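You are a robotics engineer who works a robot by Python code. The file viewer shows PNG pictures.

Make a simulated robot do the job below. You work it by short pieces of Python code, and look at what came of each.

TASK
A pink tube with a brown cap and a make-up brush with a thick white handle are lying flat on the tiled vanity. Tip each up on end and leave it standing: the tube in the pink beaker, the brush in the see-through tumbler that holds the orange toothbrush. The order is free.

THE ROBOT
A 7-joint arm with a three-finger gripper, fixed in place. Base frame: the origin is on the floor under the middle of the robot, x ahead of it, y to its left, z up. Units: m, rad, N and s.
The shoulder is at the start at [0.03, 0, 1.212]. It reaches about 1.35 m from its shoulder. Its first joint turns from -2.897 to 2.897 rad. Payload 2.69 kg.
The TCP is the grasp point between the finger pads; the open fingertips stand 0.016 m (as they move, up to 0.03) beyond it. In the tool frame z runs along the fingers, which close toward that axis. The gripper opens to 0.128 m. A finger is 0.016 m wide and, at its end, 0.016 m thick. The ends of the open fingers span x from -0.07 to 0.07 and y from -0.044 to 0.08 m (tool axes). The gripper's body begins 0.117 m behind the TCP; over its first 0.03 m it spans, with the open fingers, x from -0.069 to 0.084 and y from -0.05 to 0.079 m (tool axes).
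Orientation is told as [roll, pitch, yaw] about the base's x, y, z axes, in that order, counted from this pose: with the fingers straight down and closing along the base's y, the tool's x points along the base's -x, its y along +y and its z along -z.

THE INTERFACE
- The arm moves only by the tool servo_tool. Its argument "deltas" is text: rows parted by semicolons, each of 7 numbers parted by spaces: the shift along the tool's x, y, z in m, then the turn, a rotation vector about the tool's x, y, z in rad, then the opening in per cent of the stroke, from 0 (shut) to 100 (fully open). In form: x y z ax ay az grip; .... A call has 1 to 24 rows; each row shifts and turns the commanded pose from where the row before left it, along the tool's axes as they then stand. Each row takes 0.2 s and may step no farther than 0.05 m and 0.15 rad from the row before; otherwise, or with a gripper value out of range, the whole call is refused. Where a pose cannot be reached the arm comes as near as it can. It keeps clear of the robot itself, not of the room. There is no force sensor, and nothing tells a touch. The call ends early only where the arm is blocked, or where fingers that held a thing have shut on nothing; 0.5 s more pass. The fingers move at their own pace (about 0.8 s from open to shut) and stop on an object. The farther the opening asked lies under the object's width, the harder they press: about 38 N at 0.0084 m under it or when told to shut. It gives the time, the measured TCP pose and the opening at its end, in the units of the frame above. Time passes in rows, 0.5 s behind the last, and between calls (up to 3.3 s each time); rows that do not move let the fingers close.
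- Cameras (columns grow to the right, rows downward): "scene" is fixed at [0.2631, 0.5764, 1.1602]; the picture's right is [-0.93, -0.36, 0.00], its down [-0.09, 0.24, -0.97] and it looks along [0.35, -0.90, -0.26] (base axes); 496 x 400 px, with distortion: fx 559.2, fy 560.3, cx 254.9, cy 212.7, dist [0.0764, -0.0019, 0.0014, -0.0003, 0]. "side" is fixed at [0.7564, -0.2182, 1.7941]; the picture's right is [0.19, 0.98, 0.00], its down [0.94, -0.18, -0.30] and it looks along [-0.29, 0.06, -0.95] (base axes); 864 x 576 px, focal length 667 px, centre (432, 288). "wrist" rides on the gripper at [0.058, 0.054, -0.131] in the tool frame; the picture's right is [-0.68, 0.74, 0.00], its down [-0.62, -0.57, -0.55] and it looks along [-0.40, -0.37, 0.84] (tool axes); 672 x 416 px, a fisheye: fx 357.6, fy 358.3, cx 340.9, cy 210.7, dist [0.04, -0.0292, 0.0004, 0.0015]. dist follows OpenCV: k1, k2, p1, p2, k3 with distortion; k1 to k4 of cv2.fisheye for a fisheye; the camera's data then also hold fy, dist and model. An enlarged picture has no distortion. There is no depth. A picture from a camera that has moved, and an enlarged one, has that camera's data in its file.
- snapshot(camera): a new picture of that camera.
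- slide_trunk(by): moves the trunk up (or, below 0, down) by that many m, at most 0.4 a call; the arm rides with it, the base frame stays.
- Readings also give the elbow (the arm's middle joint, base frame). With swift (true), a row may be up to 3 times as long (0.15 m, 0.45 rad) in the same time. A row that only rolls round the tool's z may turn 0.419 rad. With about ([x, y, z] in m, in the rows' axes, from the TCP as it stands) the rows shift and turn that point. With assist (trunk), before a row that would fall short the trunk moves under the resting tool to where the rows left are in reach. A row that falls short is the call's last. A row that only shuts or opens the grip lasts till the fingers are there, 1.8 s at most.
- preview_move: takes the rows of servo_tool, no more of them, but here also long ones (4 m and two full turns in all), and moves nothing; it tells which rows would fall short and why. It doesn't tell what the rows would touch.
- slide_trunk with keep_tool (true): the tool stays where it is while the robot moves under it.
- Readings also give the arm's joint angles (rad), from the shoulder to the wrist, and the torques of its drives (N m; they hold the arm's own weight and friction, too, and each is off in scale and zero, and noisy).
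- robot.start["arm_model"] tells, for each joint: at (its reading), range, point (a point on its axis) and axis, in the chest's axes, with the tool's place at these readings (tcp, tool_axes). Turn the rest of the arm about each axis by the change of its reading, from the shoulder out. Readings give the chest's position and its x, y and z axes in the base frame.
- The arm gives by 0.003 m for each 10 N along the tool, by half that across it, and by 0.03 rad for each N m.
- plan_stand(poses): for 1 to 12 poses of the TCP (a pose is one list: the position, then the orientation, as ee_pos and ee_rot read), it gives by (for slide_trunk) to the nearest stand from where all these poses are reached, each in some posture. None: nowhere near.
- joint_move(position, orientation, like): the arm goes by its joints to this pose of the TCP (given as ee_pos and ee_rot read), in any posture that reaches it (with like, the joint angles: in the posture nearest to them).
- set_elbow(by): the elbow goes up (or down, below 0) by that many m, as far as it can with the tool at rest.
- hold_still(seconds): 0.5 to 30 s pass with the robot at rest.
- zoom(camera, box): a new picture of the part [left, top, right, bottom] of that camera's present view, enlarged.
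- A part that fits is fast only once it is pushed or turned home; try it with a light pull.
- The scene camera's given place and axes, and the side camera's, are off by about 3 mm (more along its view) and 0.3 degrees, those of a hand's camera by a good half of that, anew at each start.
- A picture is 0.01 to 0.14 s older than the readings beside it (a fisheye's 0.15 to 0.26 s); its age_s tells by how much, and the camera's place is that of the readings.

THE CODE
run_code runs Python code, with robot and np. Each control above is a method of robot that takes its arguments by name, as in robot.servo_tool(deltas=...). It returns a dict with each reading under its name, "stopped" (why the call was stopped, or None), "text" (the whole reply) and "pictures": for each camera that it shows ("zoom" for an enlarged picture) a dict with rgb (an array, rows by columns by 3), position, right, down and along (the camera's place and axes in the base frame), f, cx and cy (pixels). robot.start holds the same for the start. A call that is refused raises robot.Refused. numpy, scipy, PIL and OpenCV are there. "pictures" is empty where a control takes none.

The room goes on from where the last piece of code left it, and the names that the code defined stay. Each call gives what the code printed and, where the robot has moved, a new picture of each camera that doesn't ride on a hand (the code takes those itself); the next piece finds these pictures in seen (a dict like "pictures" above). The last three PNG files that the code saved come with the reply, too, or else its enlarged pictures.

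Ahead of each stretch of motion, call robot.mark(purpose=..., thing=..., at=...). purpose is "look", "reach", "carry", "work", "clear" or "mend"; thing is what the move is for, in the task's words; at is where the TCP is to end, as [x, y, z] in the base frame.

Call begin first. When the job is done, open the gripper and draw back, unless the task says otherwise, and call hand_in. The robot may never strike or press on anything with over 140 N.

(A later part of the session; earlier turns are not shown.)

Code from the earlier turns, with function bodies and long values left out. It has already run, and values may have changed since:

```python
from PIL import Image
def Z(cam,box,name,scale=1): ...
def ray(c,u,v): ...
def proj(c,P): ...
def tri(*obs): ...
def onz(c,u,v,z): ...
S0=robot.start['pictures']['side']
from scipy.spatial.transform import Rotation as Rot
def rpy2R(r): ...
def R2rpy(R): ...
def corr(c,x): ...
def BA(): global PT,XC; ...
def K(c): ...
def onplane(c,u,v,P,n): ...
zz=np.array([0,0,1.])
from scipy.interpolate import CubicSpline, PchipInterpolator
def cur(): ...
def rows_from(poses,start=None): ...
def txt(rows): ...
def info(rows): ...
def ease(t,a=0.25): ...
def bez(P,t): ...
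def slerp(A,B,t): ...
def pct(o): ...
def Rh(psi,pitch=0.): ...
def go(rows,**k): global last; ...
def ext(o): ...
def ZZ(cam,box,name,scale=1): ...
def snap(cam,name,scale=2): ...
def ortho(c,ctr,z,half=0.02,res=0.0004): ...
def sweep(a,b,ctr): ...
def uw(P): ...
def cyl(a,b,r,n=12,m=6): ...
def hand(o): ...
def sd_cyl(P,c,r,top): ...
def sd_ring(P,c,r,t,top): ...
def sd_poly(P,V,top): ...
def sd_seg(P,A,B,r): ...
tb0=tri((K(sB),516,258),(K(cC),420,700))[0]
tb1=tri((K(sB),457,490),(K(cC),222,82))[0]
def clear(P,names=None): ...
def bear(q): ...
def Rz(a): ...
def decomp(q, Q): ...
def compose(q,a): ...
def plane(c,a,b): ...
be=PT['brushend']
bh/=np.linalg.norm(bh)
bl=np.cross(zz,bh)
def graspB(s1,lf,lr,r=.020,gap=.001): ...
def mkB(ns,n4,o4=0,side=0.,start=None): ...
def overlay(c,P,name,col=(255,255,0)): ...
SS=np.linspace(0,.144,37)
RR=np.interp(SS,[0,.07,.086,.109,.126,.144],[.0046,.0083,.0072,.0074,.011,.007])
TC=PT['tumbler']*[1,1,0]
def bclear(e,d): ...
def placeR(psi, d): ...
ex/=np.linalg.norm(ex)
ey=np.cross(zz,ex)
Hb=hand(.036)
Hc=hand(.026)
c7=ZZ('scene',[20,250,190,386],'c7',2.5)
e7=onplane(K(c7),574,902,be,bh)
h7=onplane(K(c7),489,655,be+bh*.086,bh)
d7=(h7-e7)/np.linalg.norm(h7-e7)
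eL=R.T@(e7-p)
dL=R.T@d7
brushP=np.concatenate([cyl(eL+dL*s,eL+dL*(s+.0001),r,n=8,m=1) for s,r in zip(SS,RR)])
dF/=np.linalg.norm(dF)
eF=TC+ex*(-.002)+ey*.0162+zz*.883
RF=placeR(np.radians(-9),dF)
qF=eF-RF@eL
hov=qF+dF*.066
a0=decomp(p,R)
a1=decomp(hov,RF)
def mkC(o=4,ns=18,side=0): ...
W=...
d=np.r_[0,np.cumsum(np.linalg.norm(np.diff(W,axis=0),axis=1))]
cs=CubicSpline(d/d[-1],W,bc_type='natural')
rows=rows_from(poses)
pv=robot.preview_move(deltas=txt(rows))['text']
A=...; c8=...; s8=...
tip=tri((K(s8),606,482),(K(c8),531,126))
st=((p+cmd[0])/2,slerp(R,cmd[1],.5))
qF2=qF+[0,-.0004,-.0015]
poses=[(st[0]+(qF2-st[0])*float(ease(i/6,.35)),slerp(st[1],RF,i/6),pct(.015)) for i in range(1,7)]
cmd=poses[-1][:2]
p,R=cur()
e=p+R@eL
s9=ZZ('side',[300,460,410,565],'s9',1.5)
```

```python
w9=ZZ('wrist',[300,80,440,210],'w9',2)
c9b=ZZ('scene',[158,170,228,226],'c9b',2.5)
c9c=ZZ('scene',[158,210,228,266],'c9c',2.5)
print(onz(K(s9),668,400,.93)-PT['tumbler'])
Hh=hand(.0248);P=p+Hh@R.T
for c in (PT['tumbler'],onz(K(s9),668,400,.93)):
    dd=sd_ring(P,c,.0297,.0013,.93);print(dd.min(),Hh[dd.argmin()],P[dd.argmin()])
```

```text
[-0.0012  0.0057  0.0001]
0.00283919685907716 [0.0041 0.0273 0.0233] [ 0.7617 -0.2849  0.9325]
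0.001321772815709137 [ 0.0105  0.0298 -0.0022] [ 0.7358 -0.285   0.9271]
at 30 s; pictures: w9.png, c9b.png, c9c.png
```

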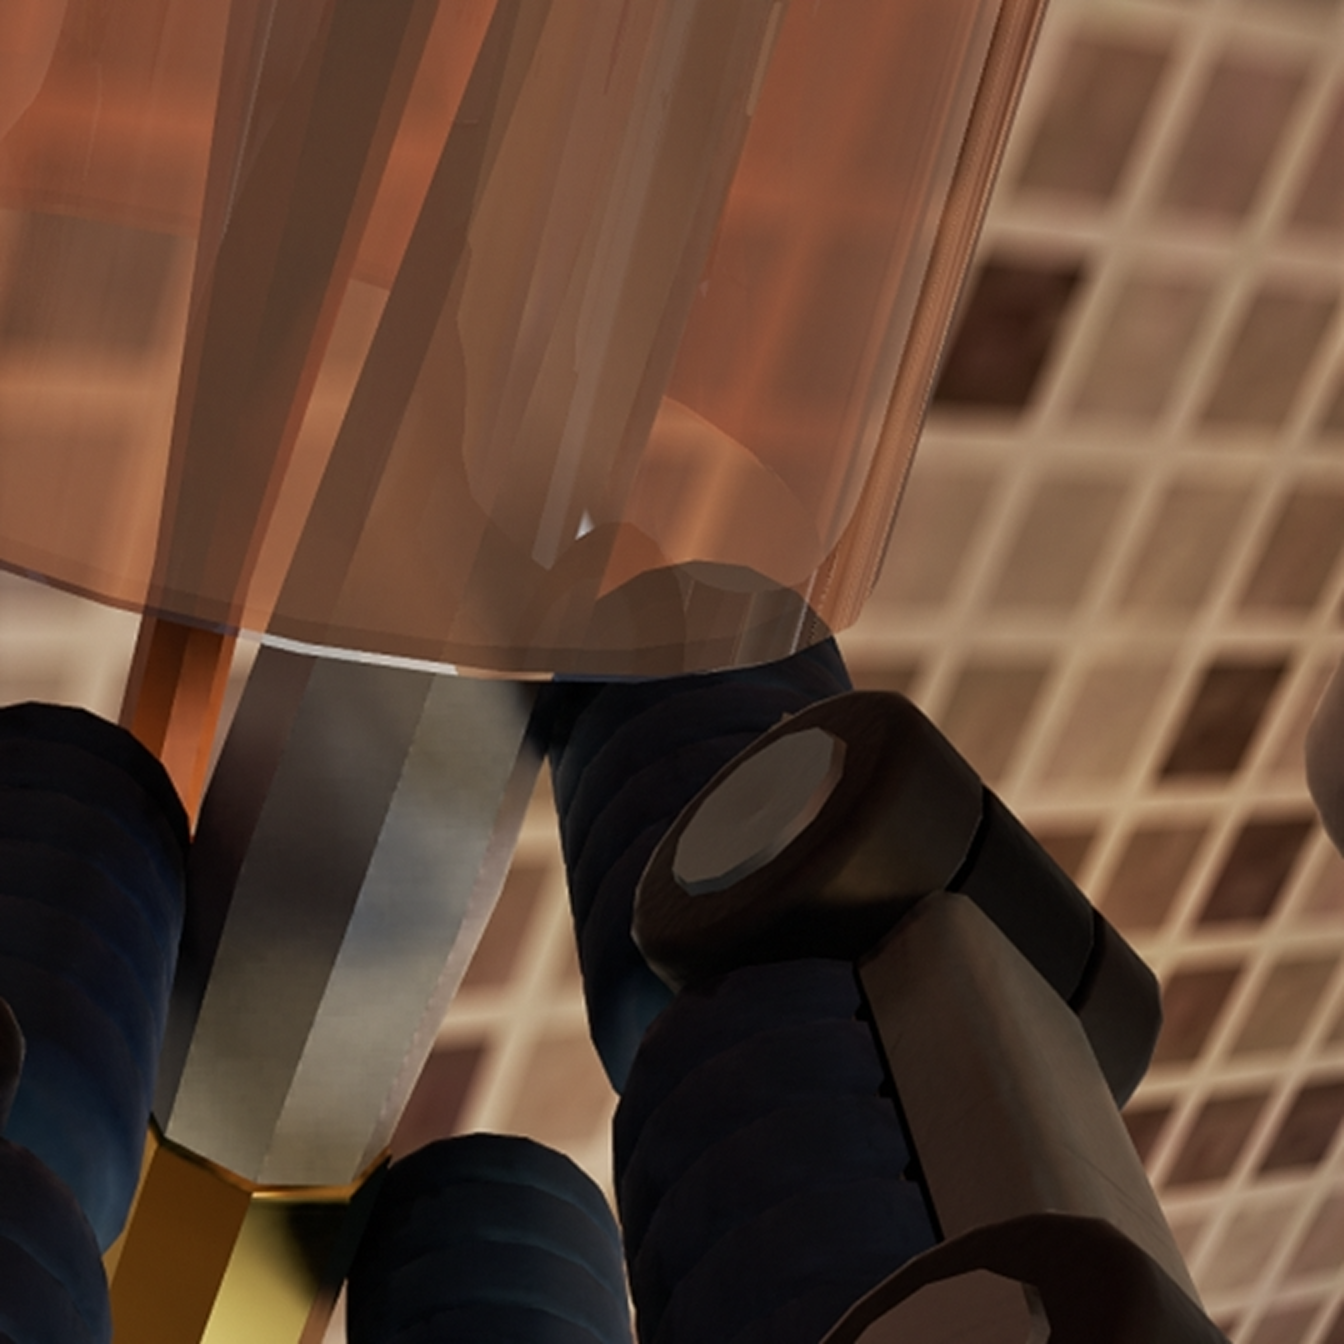

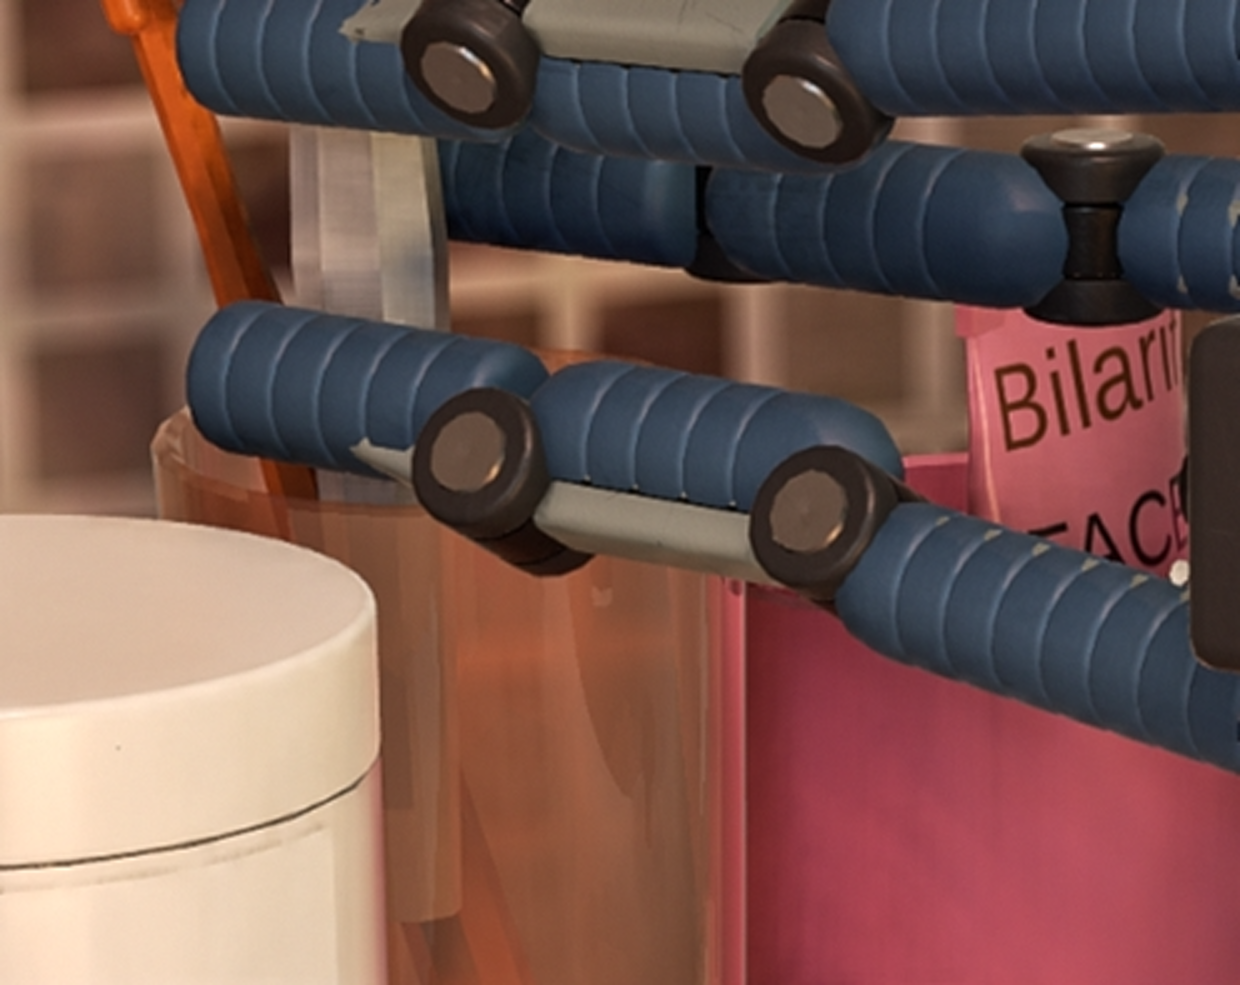

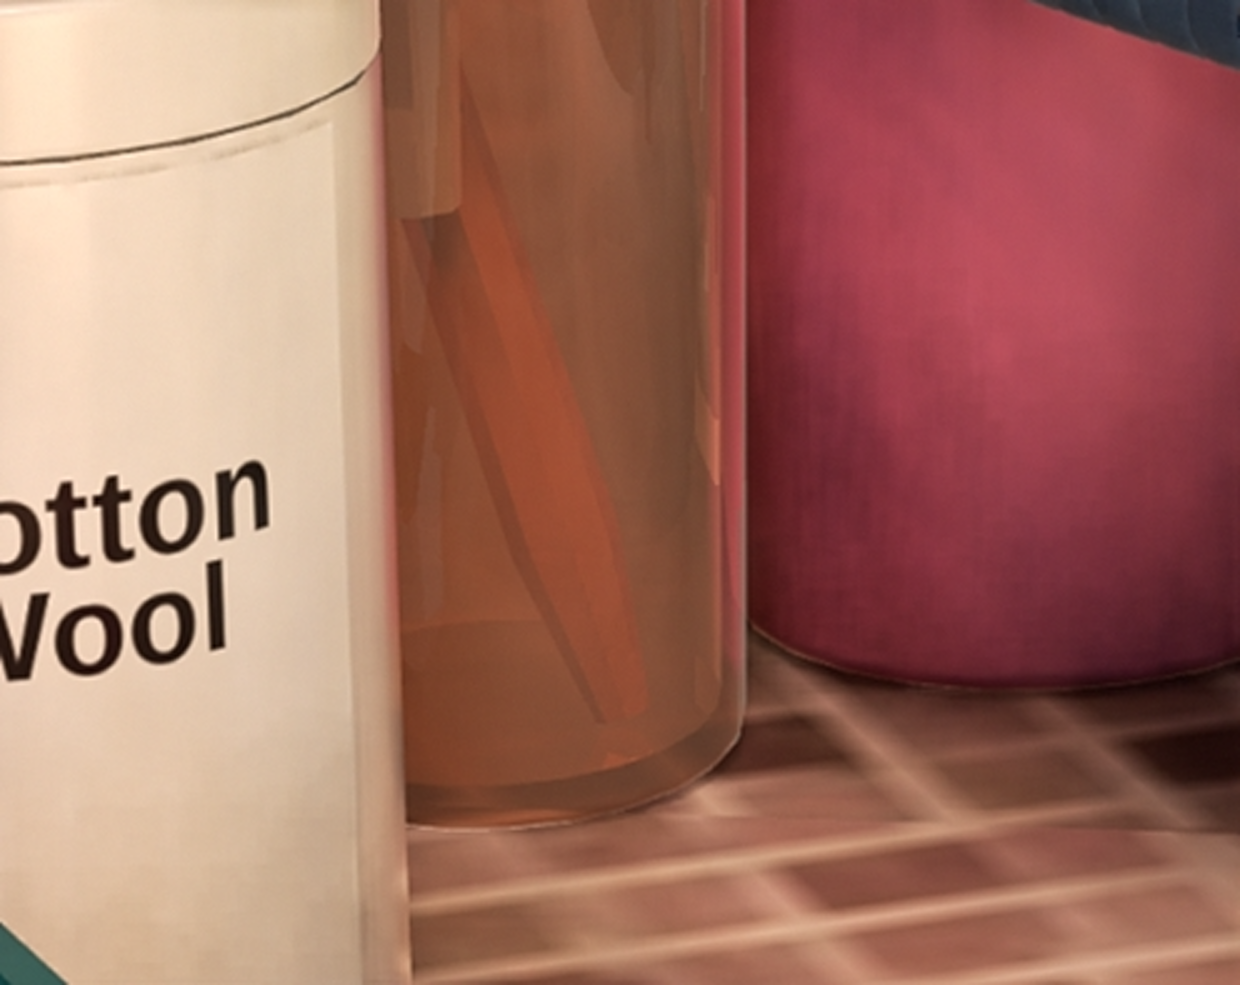

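```python
q=cmd[0]+dF*.008
robot.mark(purpose='mend',thing='see-through tumbler',at=[float(x) for x in q])
go(rows_from([(cmd[0]+dF*.003,cmd[1],pct(.015)),(q,cmd[1],pct(.015))],cmd));cmd=(q,cmd[1])
p,R=cur();print(p-cmd[0],Rot.from_matrix(R@cmd[1].T).as_rotvec())
e=p+R@eL;print((e-TC)@ex,(e-TC)@ey,e[2],R@dL,[np.round(bclear(e-zz*h,R@dL),4) for h in (0,.03,.066)])
w10=ZZ('wrist',[240,0,460,220],'w10',1.5)
c10=ZZ('scene',[140,150,250,262],'c10',2.5)
s10=ZZ('side',[300,460,410,565],'s10',1.5)
```

```text
time: 31.0
ee_pos: [0.7373, -0.2935, 0.9664]
ee_rot: [-1.567, -0.536, 1.413]
opening: 0.0248
joint angles: [0.525, 0.386, 1.03, 1.587, -0.374, -1.438, -0.984]
joint torques: [-0.96, -37.44, -25.22, -6.8, -0.03, -1.98, -0.07]
elbow: [0.3593, -0.1886, 1.4655]
joints allow a turn about the tool's z of: [4.014, -2.094]
trunk travel left (down, up): [-0.159, 0.191]
chest position: [0.0002, -0.0005, 1.2116]
chest axes: [[1.0, 0.0003, -0.0001], [-0.0003, 1.0, 0.0], [0.0001, 0.0, 1.0]]
[-0.0008 -0.0012 -0.001 ] [-0.0052 -0.0006  0.0012]
-0.002187928662952799 0.014034752338902052 0.8885769706914936 [ 0.0328 -0.0084  0.9994] [array([0.0061, 0.0076]), array([0.0031, 0.0062]), array([0.0009, 0.0049])]
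at 31 s; pictures: scene, side, w10.png, c10.png, s10.png
```

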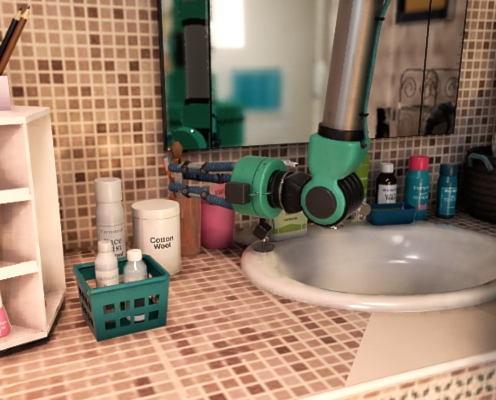

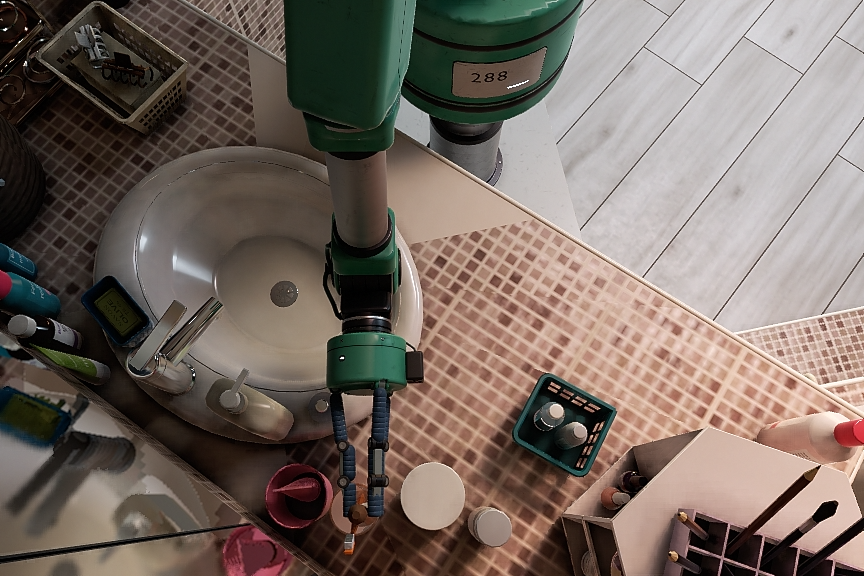

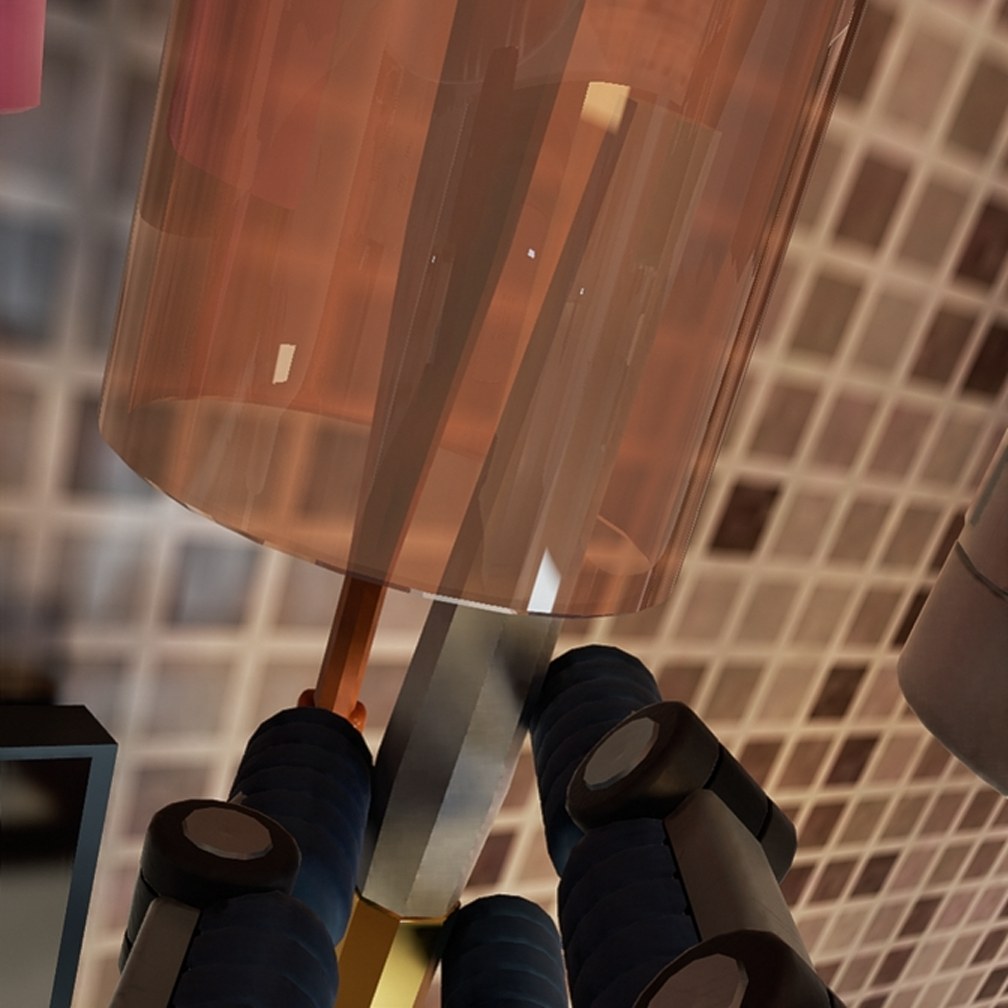

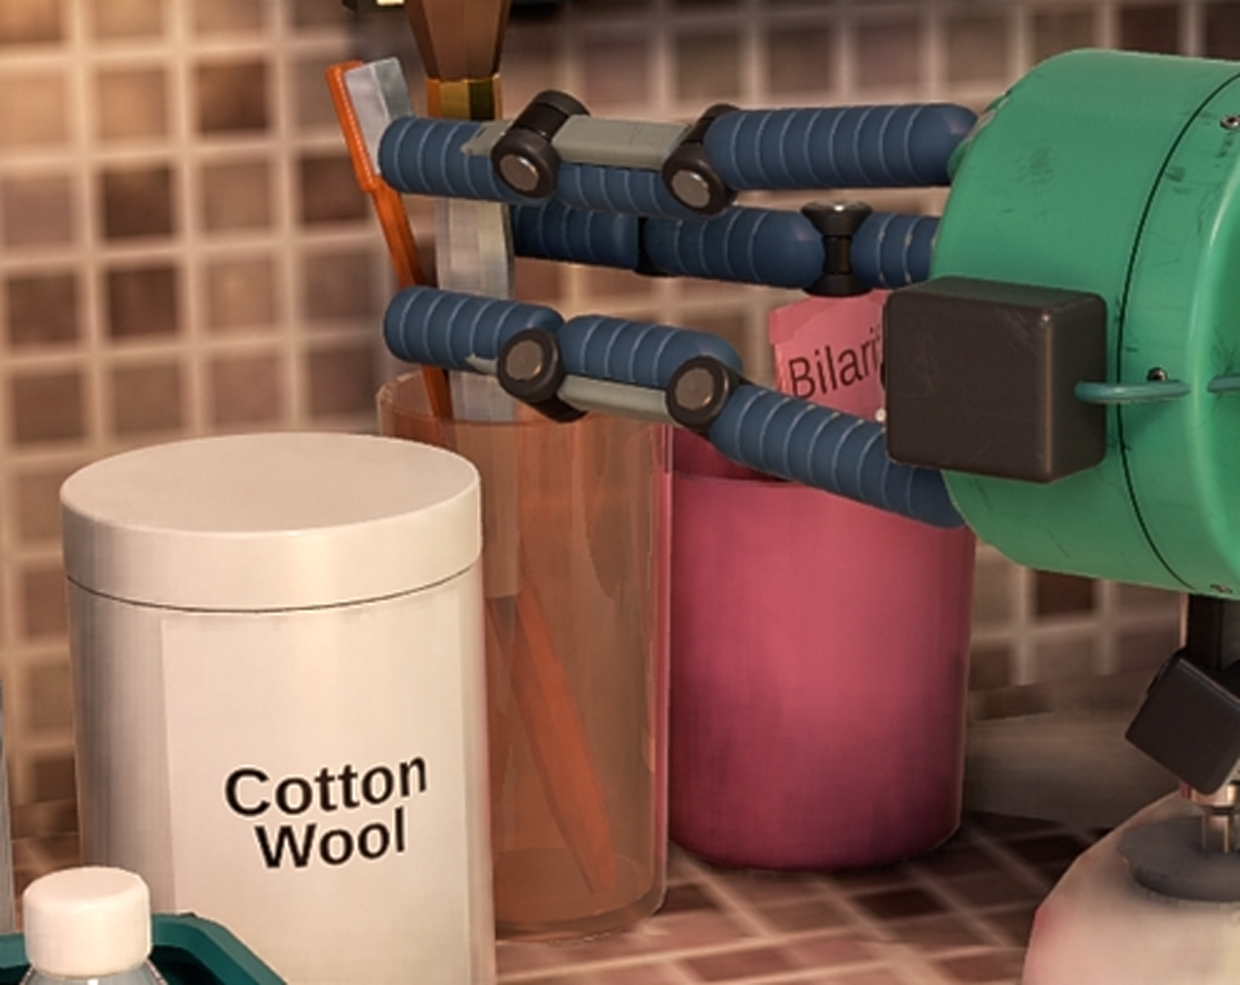

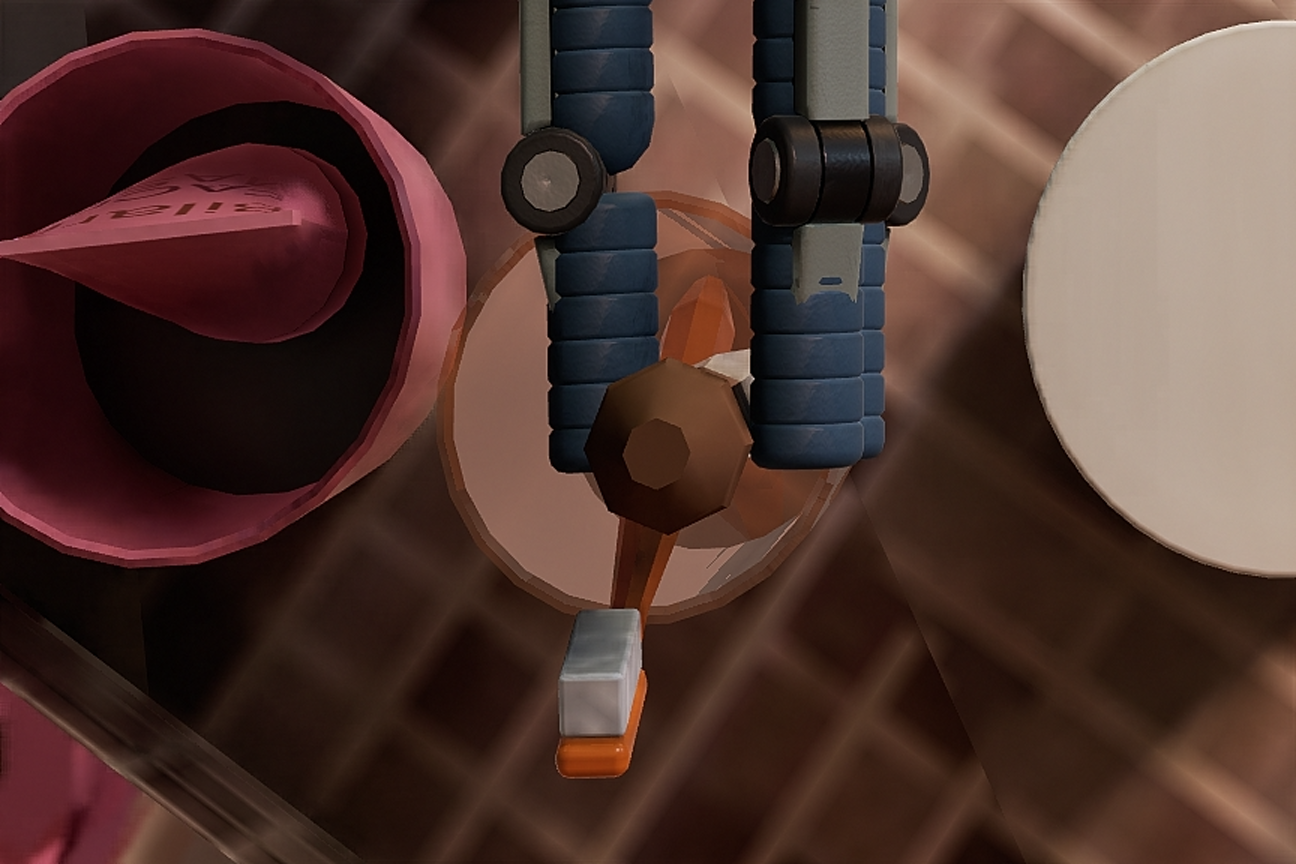

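```python
print(onz(K(s10),645,407,.93)-onz(K(s8),629,417,.93))
q=cmd[0]+ey*.003
robot.mark(purpose='clear',thing='make-up brush with a thick white handle',at=[0.63,-0.24,1.05])
go(rows_from([(q,cmd[1],pct(.015)),(q,cmd[1],pct(.0225)),(q,cmd[1],pct(.0265)),(q,cmd[1],pct(.0265)),(q,cmd[1],pct(.030)),(q+zz*.002,cmd[1],pct(.034))],cmd));cmd=(q+zz*.002,cmd[1])
w11=ZZ('wrist',[240,0,460,220],'w11',1.5)
c11=ZZ('scene',[140,150,250,262],'c11',2.5)
s11=ZZ('side',[300,460,410,565],'s11',1.5)
```

```text
[-0.001   0.0026  0.    ]
time: 33.1
ee_pos: [0.7392, -0.2899, 0.9673]
ee_rot: [-1.567, -0.534, 1.411]
opening: 0.0334
joint angles: [0.518, 0.38, 1.033, 1.592, -0.363, -1.44, -0.988]
joint torques: [-0.26, -37.25, -25.68, -6.33, 0.01, -1.89, -0.01]
elbow: [0.3614, -0.1905, 1.4662]
joints allow a turn about the tool's z of: [4.014, -2.094]
trunk travel left (down, up): [-0.159, 0.191]
chest position: [0.0003, -0.0006, 1.2116]
chest axes: [[1.0, 0.0003, -0.0002], [-0.0003, 1.0, 0.0001], [0.0002, -0.0001, 1.0]]
at 33 s; pictures: scene, side, w11.png, c11.png, s11.png
```

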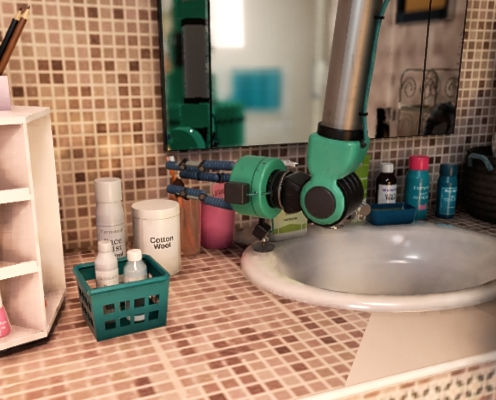

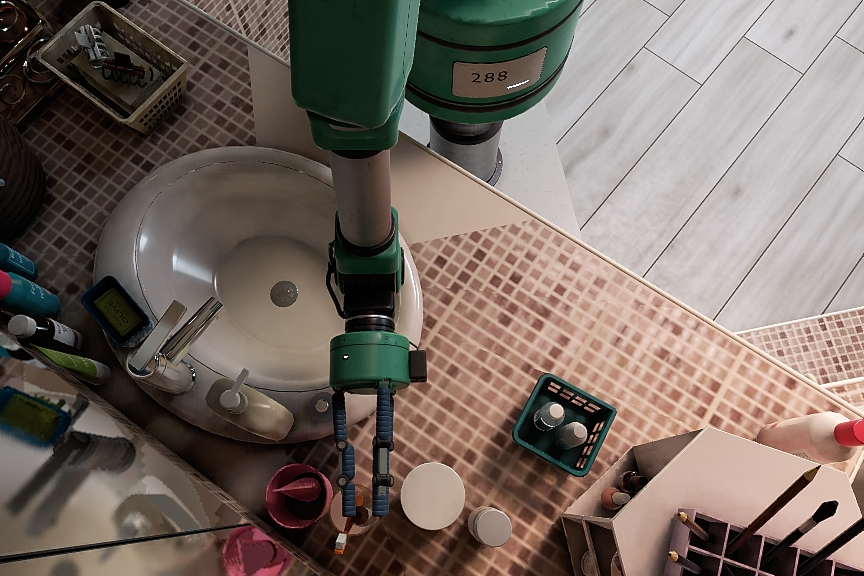

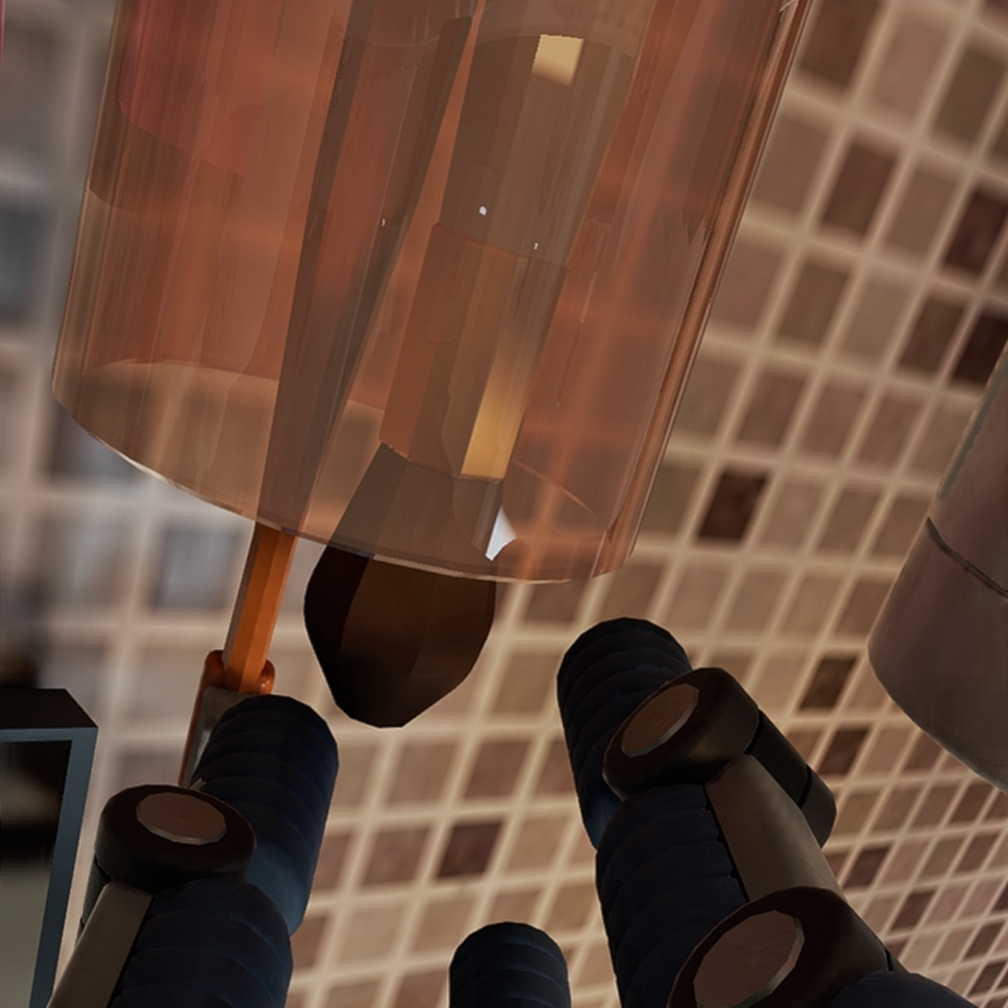

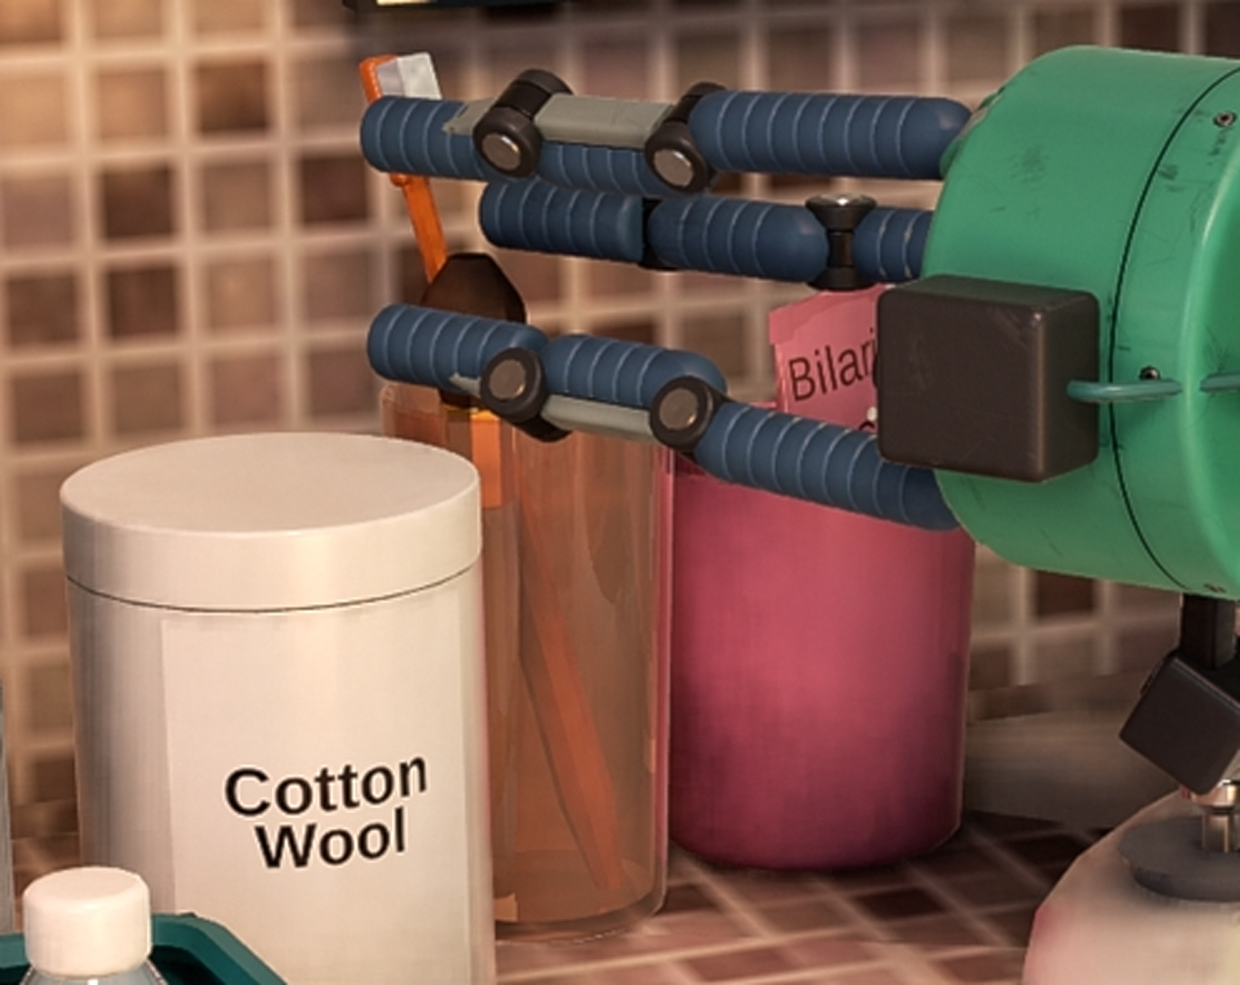

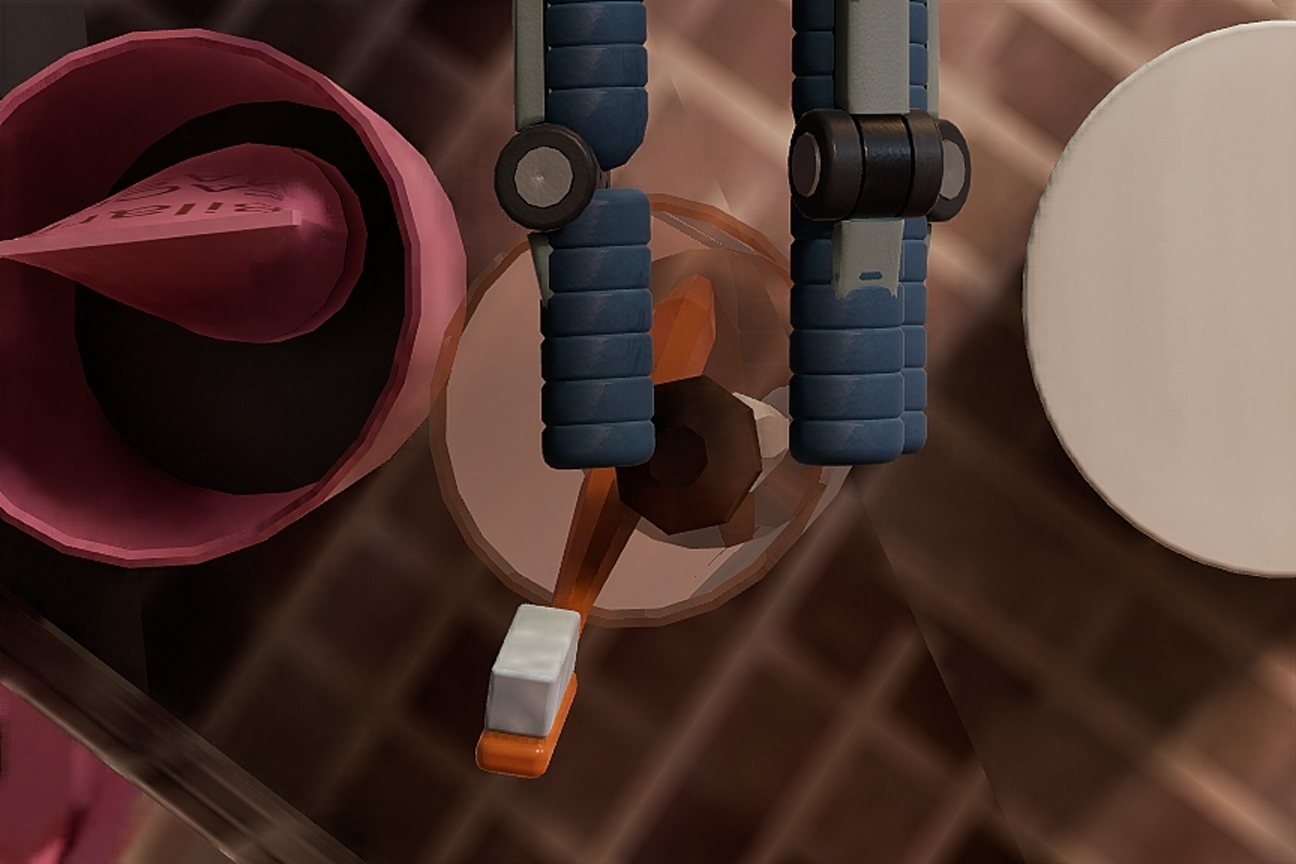

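```python
p,R=cur();end=np.array([0.63,-0.24,1.05])
a0=decomp(p,R);a1=a0+[.25,-.15,0]
poses=[]
for i in range(1,10):
    t=float(ease(i/9,.3));q=bez([p,p-R[:,2]*.04+zz*.025+ey*.002,end],t)
    poses.append((q,compose(q,a0+(a1-a0)*float(ease((i-2)/7,.3))),pct(.034)+(100-pct(.034))*np.clip((i-4)/5,0,1)))
rows=rows_from(poses);info(rows)
m=[min(clear(q+hand(g*.00128)@Q.T).items(),key=lambda x:x[1]) for q,Q,g in poses];print(m)
pv=robot.preview_move(deltas=txt(rows))['text'];print(pv)
if 'every row' in pv and min(x[1] for x in m)>.005:
    go(rows)
    c12=ZZ('scene',[140,150,250,262],'c12',2.5)
    s12=ZZ('side',[255,455,400,565],'s12',1.5)
    S1=robot.snapshot(camera='side')['pictures']['side']
    Image.fromarray(np.clip(np.abs(S1['rgb'].astype(int)-S0['rgb'])*3,0,255).astype(np.uint8)).save('diff.png')
```

```text
9 rows; max step 0.0258 0.0589
[('cotton', 0.0033), ('cotton', 0.0086), ('cotton', 0.0195), ('cotton', 0.0336), ('cotton', 0.0378), ('cotton', 0.0485), ('cotton', 0.0659), ('cotton', 0.0808), ('cotton', 0.0887)]
every row is in reach
at 33 s; pictures: scene, side
```

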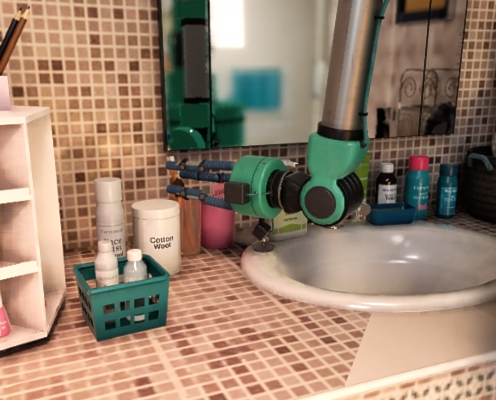

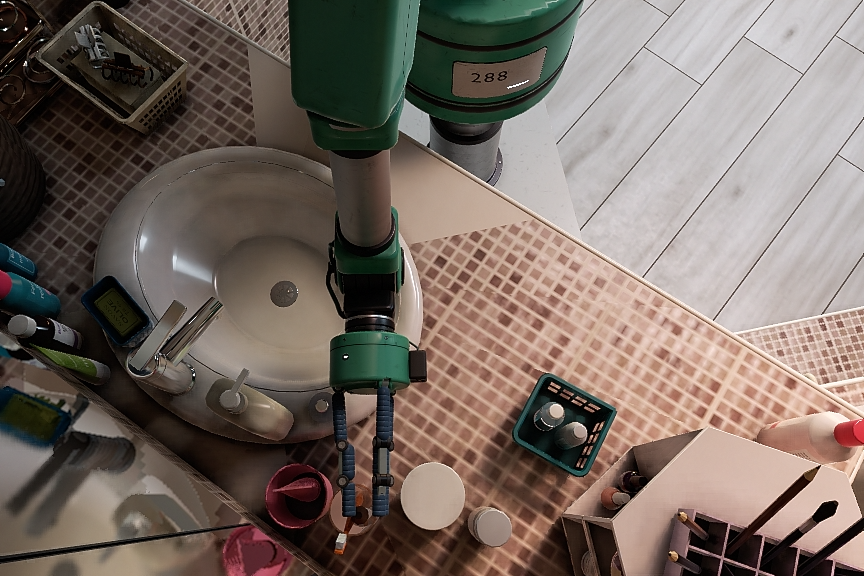

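```python
go(rows)
c12=ZZ('scene',[140,150,250,262],'c12',2.5)
s12=ZZ('side',[255,455,400,565],'s12',1.5)
S1=robot.snapshot(camera='side')['pictures']['side']
Image.fromarray(np.clip(np.abs(S1['rgb'].astype(int)-S0['rgb'])*3,0,255).astype(np.uint8)).save('diff.png')
```

```text
time: 36.0
ee_pos: [0.6288, -0.2414, 1.0504]
ee_rot: [-1.273, -0.536, 1.117]
opening: 0.1274
joint angles: [0.443, -0.005, 0.949, 2.032, -0.154, -1.15, -0.988]
joint torques: [-0.48, -25.7, -23.72, -7.2, -0.04, -1.81, 0.02]
elbow: [0.2545, -0.1044, 1.6127]
joints allow a turn about the tool's z of: [4.014, -1.92]
trunk travel left (down, up): [-0.159, 0.191]
chest position: [-0.0007, 0.0006, 1.2141]
chest axes: [[1.0, 0.0003, -0.0001], [-0.0003, 1.0, 0.0], [0.0001, 0.0, 1.0]]
at 36 s; pictures: scene, side, c12.png, s12.png, diff.png
```

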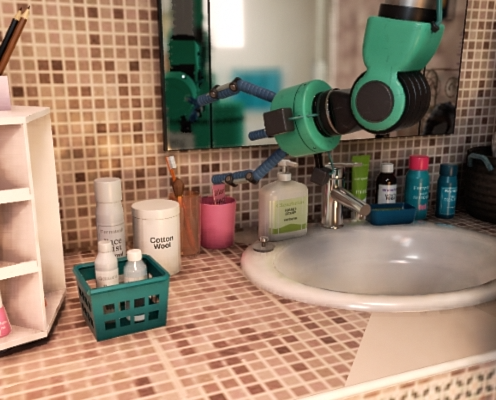

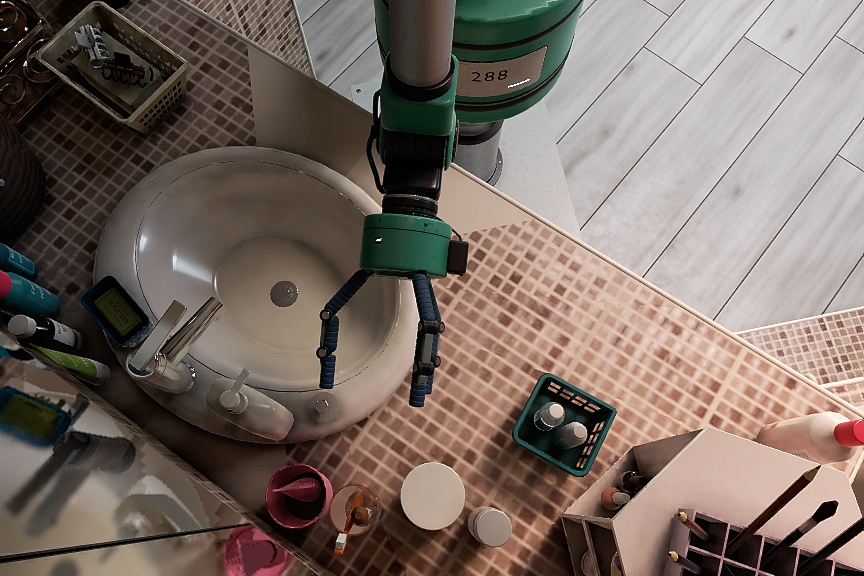

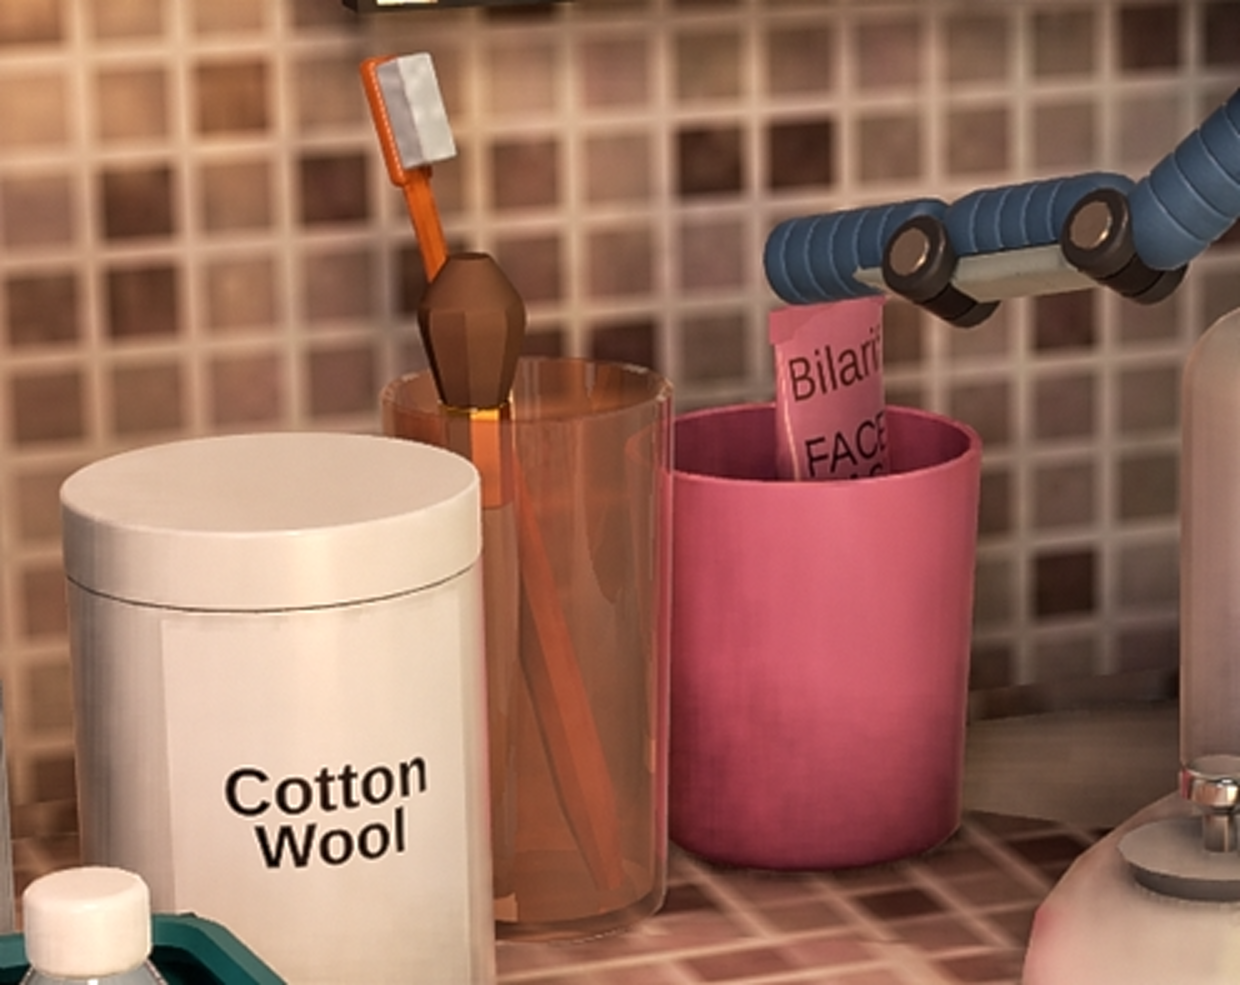

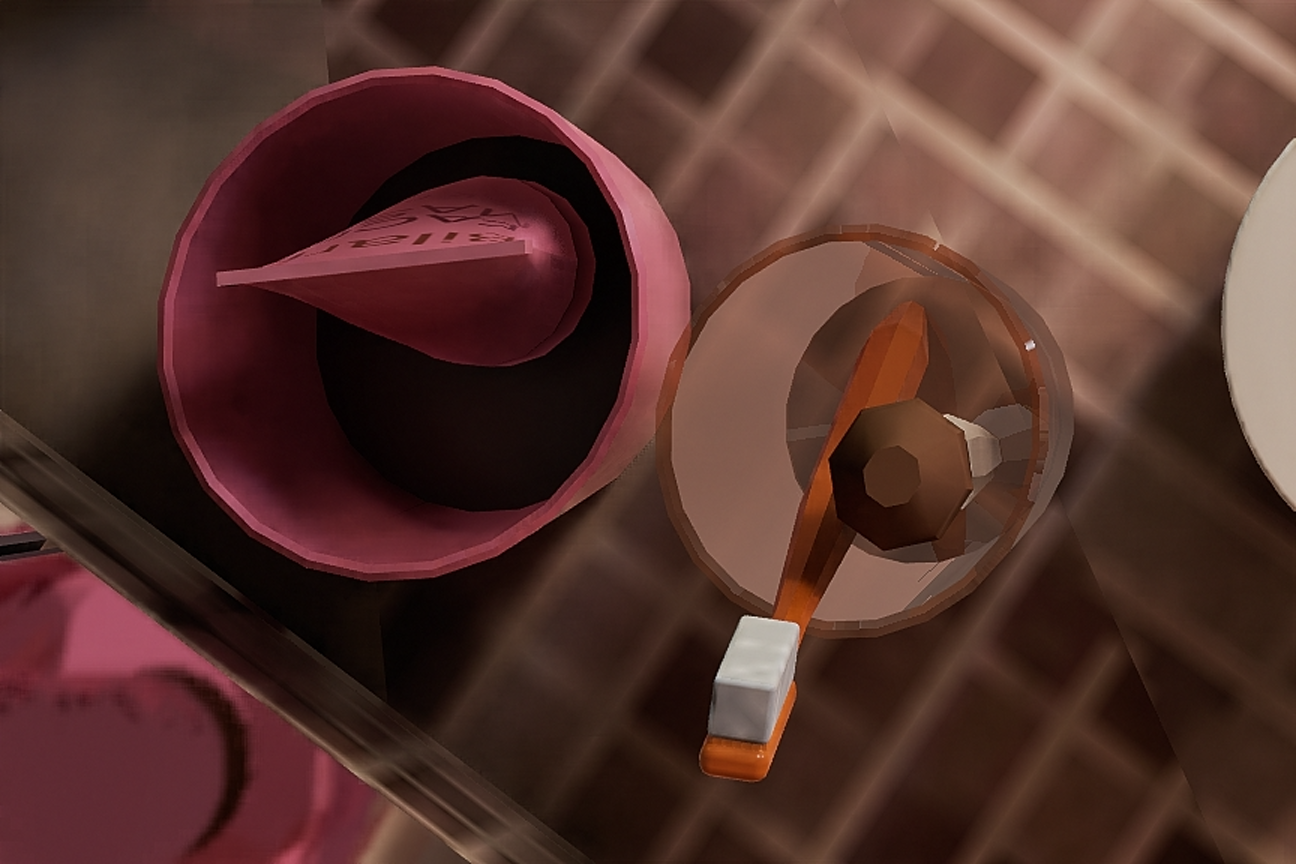

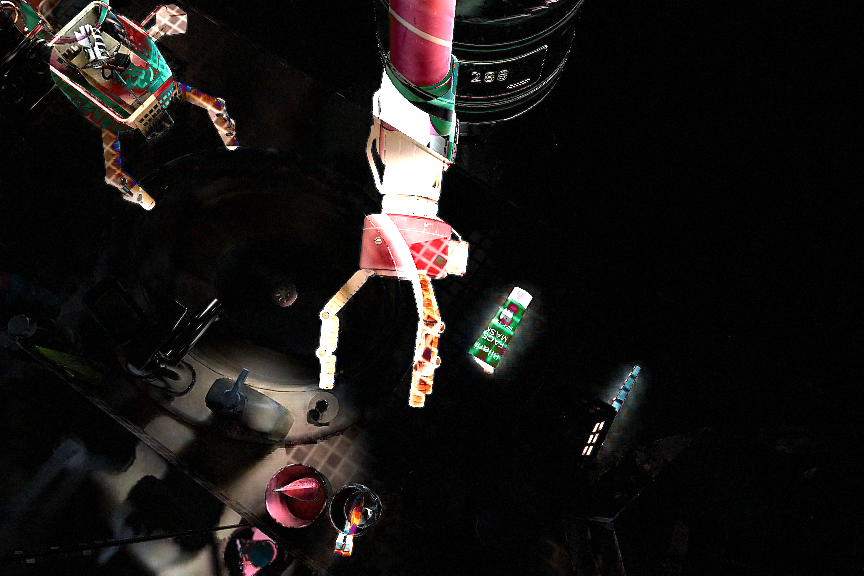

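```python
tip=tri((K(s12),892,477),(K(c12),470,256))[0];foot=onz(K(c12),499,918,.8195);d=tip-foot;print('brush',tip,foot,np.linalg.norm(d),np.degrees(np.arccos(d[2]/np.linalg.norm(d))))
t1=tri((K(s12),735,768),(K(c12),371,60))[0];t0=tri((K(s12),912,303),(K(c12),610,886))[0]
a=t1-t0;b=tb1-tb0
print('toothbrush head shift',np.linalg.norm(t1-tb1),'axis turn',np.degrees(np.arccos(a@b/np.linalg.norm(a)/np.linalg.norm(b))),'azimuth',np.degrees(np.arctan2(a[1],a[0])-np.arctan2(b[1],b[0])))
print('tumbler shift',onz(K(s12),853,431,.93)-PT['tumbler'],'beaker shift',onz(K(s12),402,324,.9052)-PT['beaker'])
```

```text
brush [ 0.7633 -0.3078  0.9593] [ 0.754  -0.2937  0.8195] 0.14083418321432972 6.876266675681822
toothbrush head shift 0.008660174766308818 axis turn 2.6786020588921584 azimuth -7.728025537648374
tumbler shift [-0.0006  0.0009  0.0001] beaker shift [0.0003 0.0003 0.    ]
at 36 s; pictures: none, as the robot has not moved
```

Request:
hand_in()

```text
Handed in.
```

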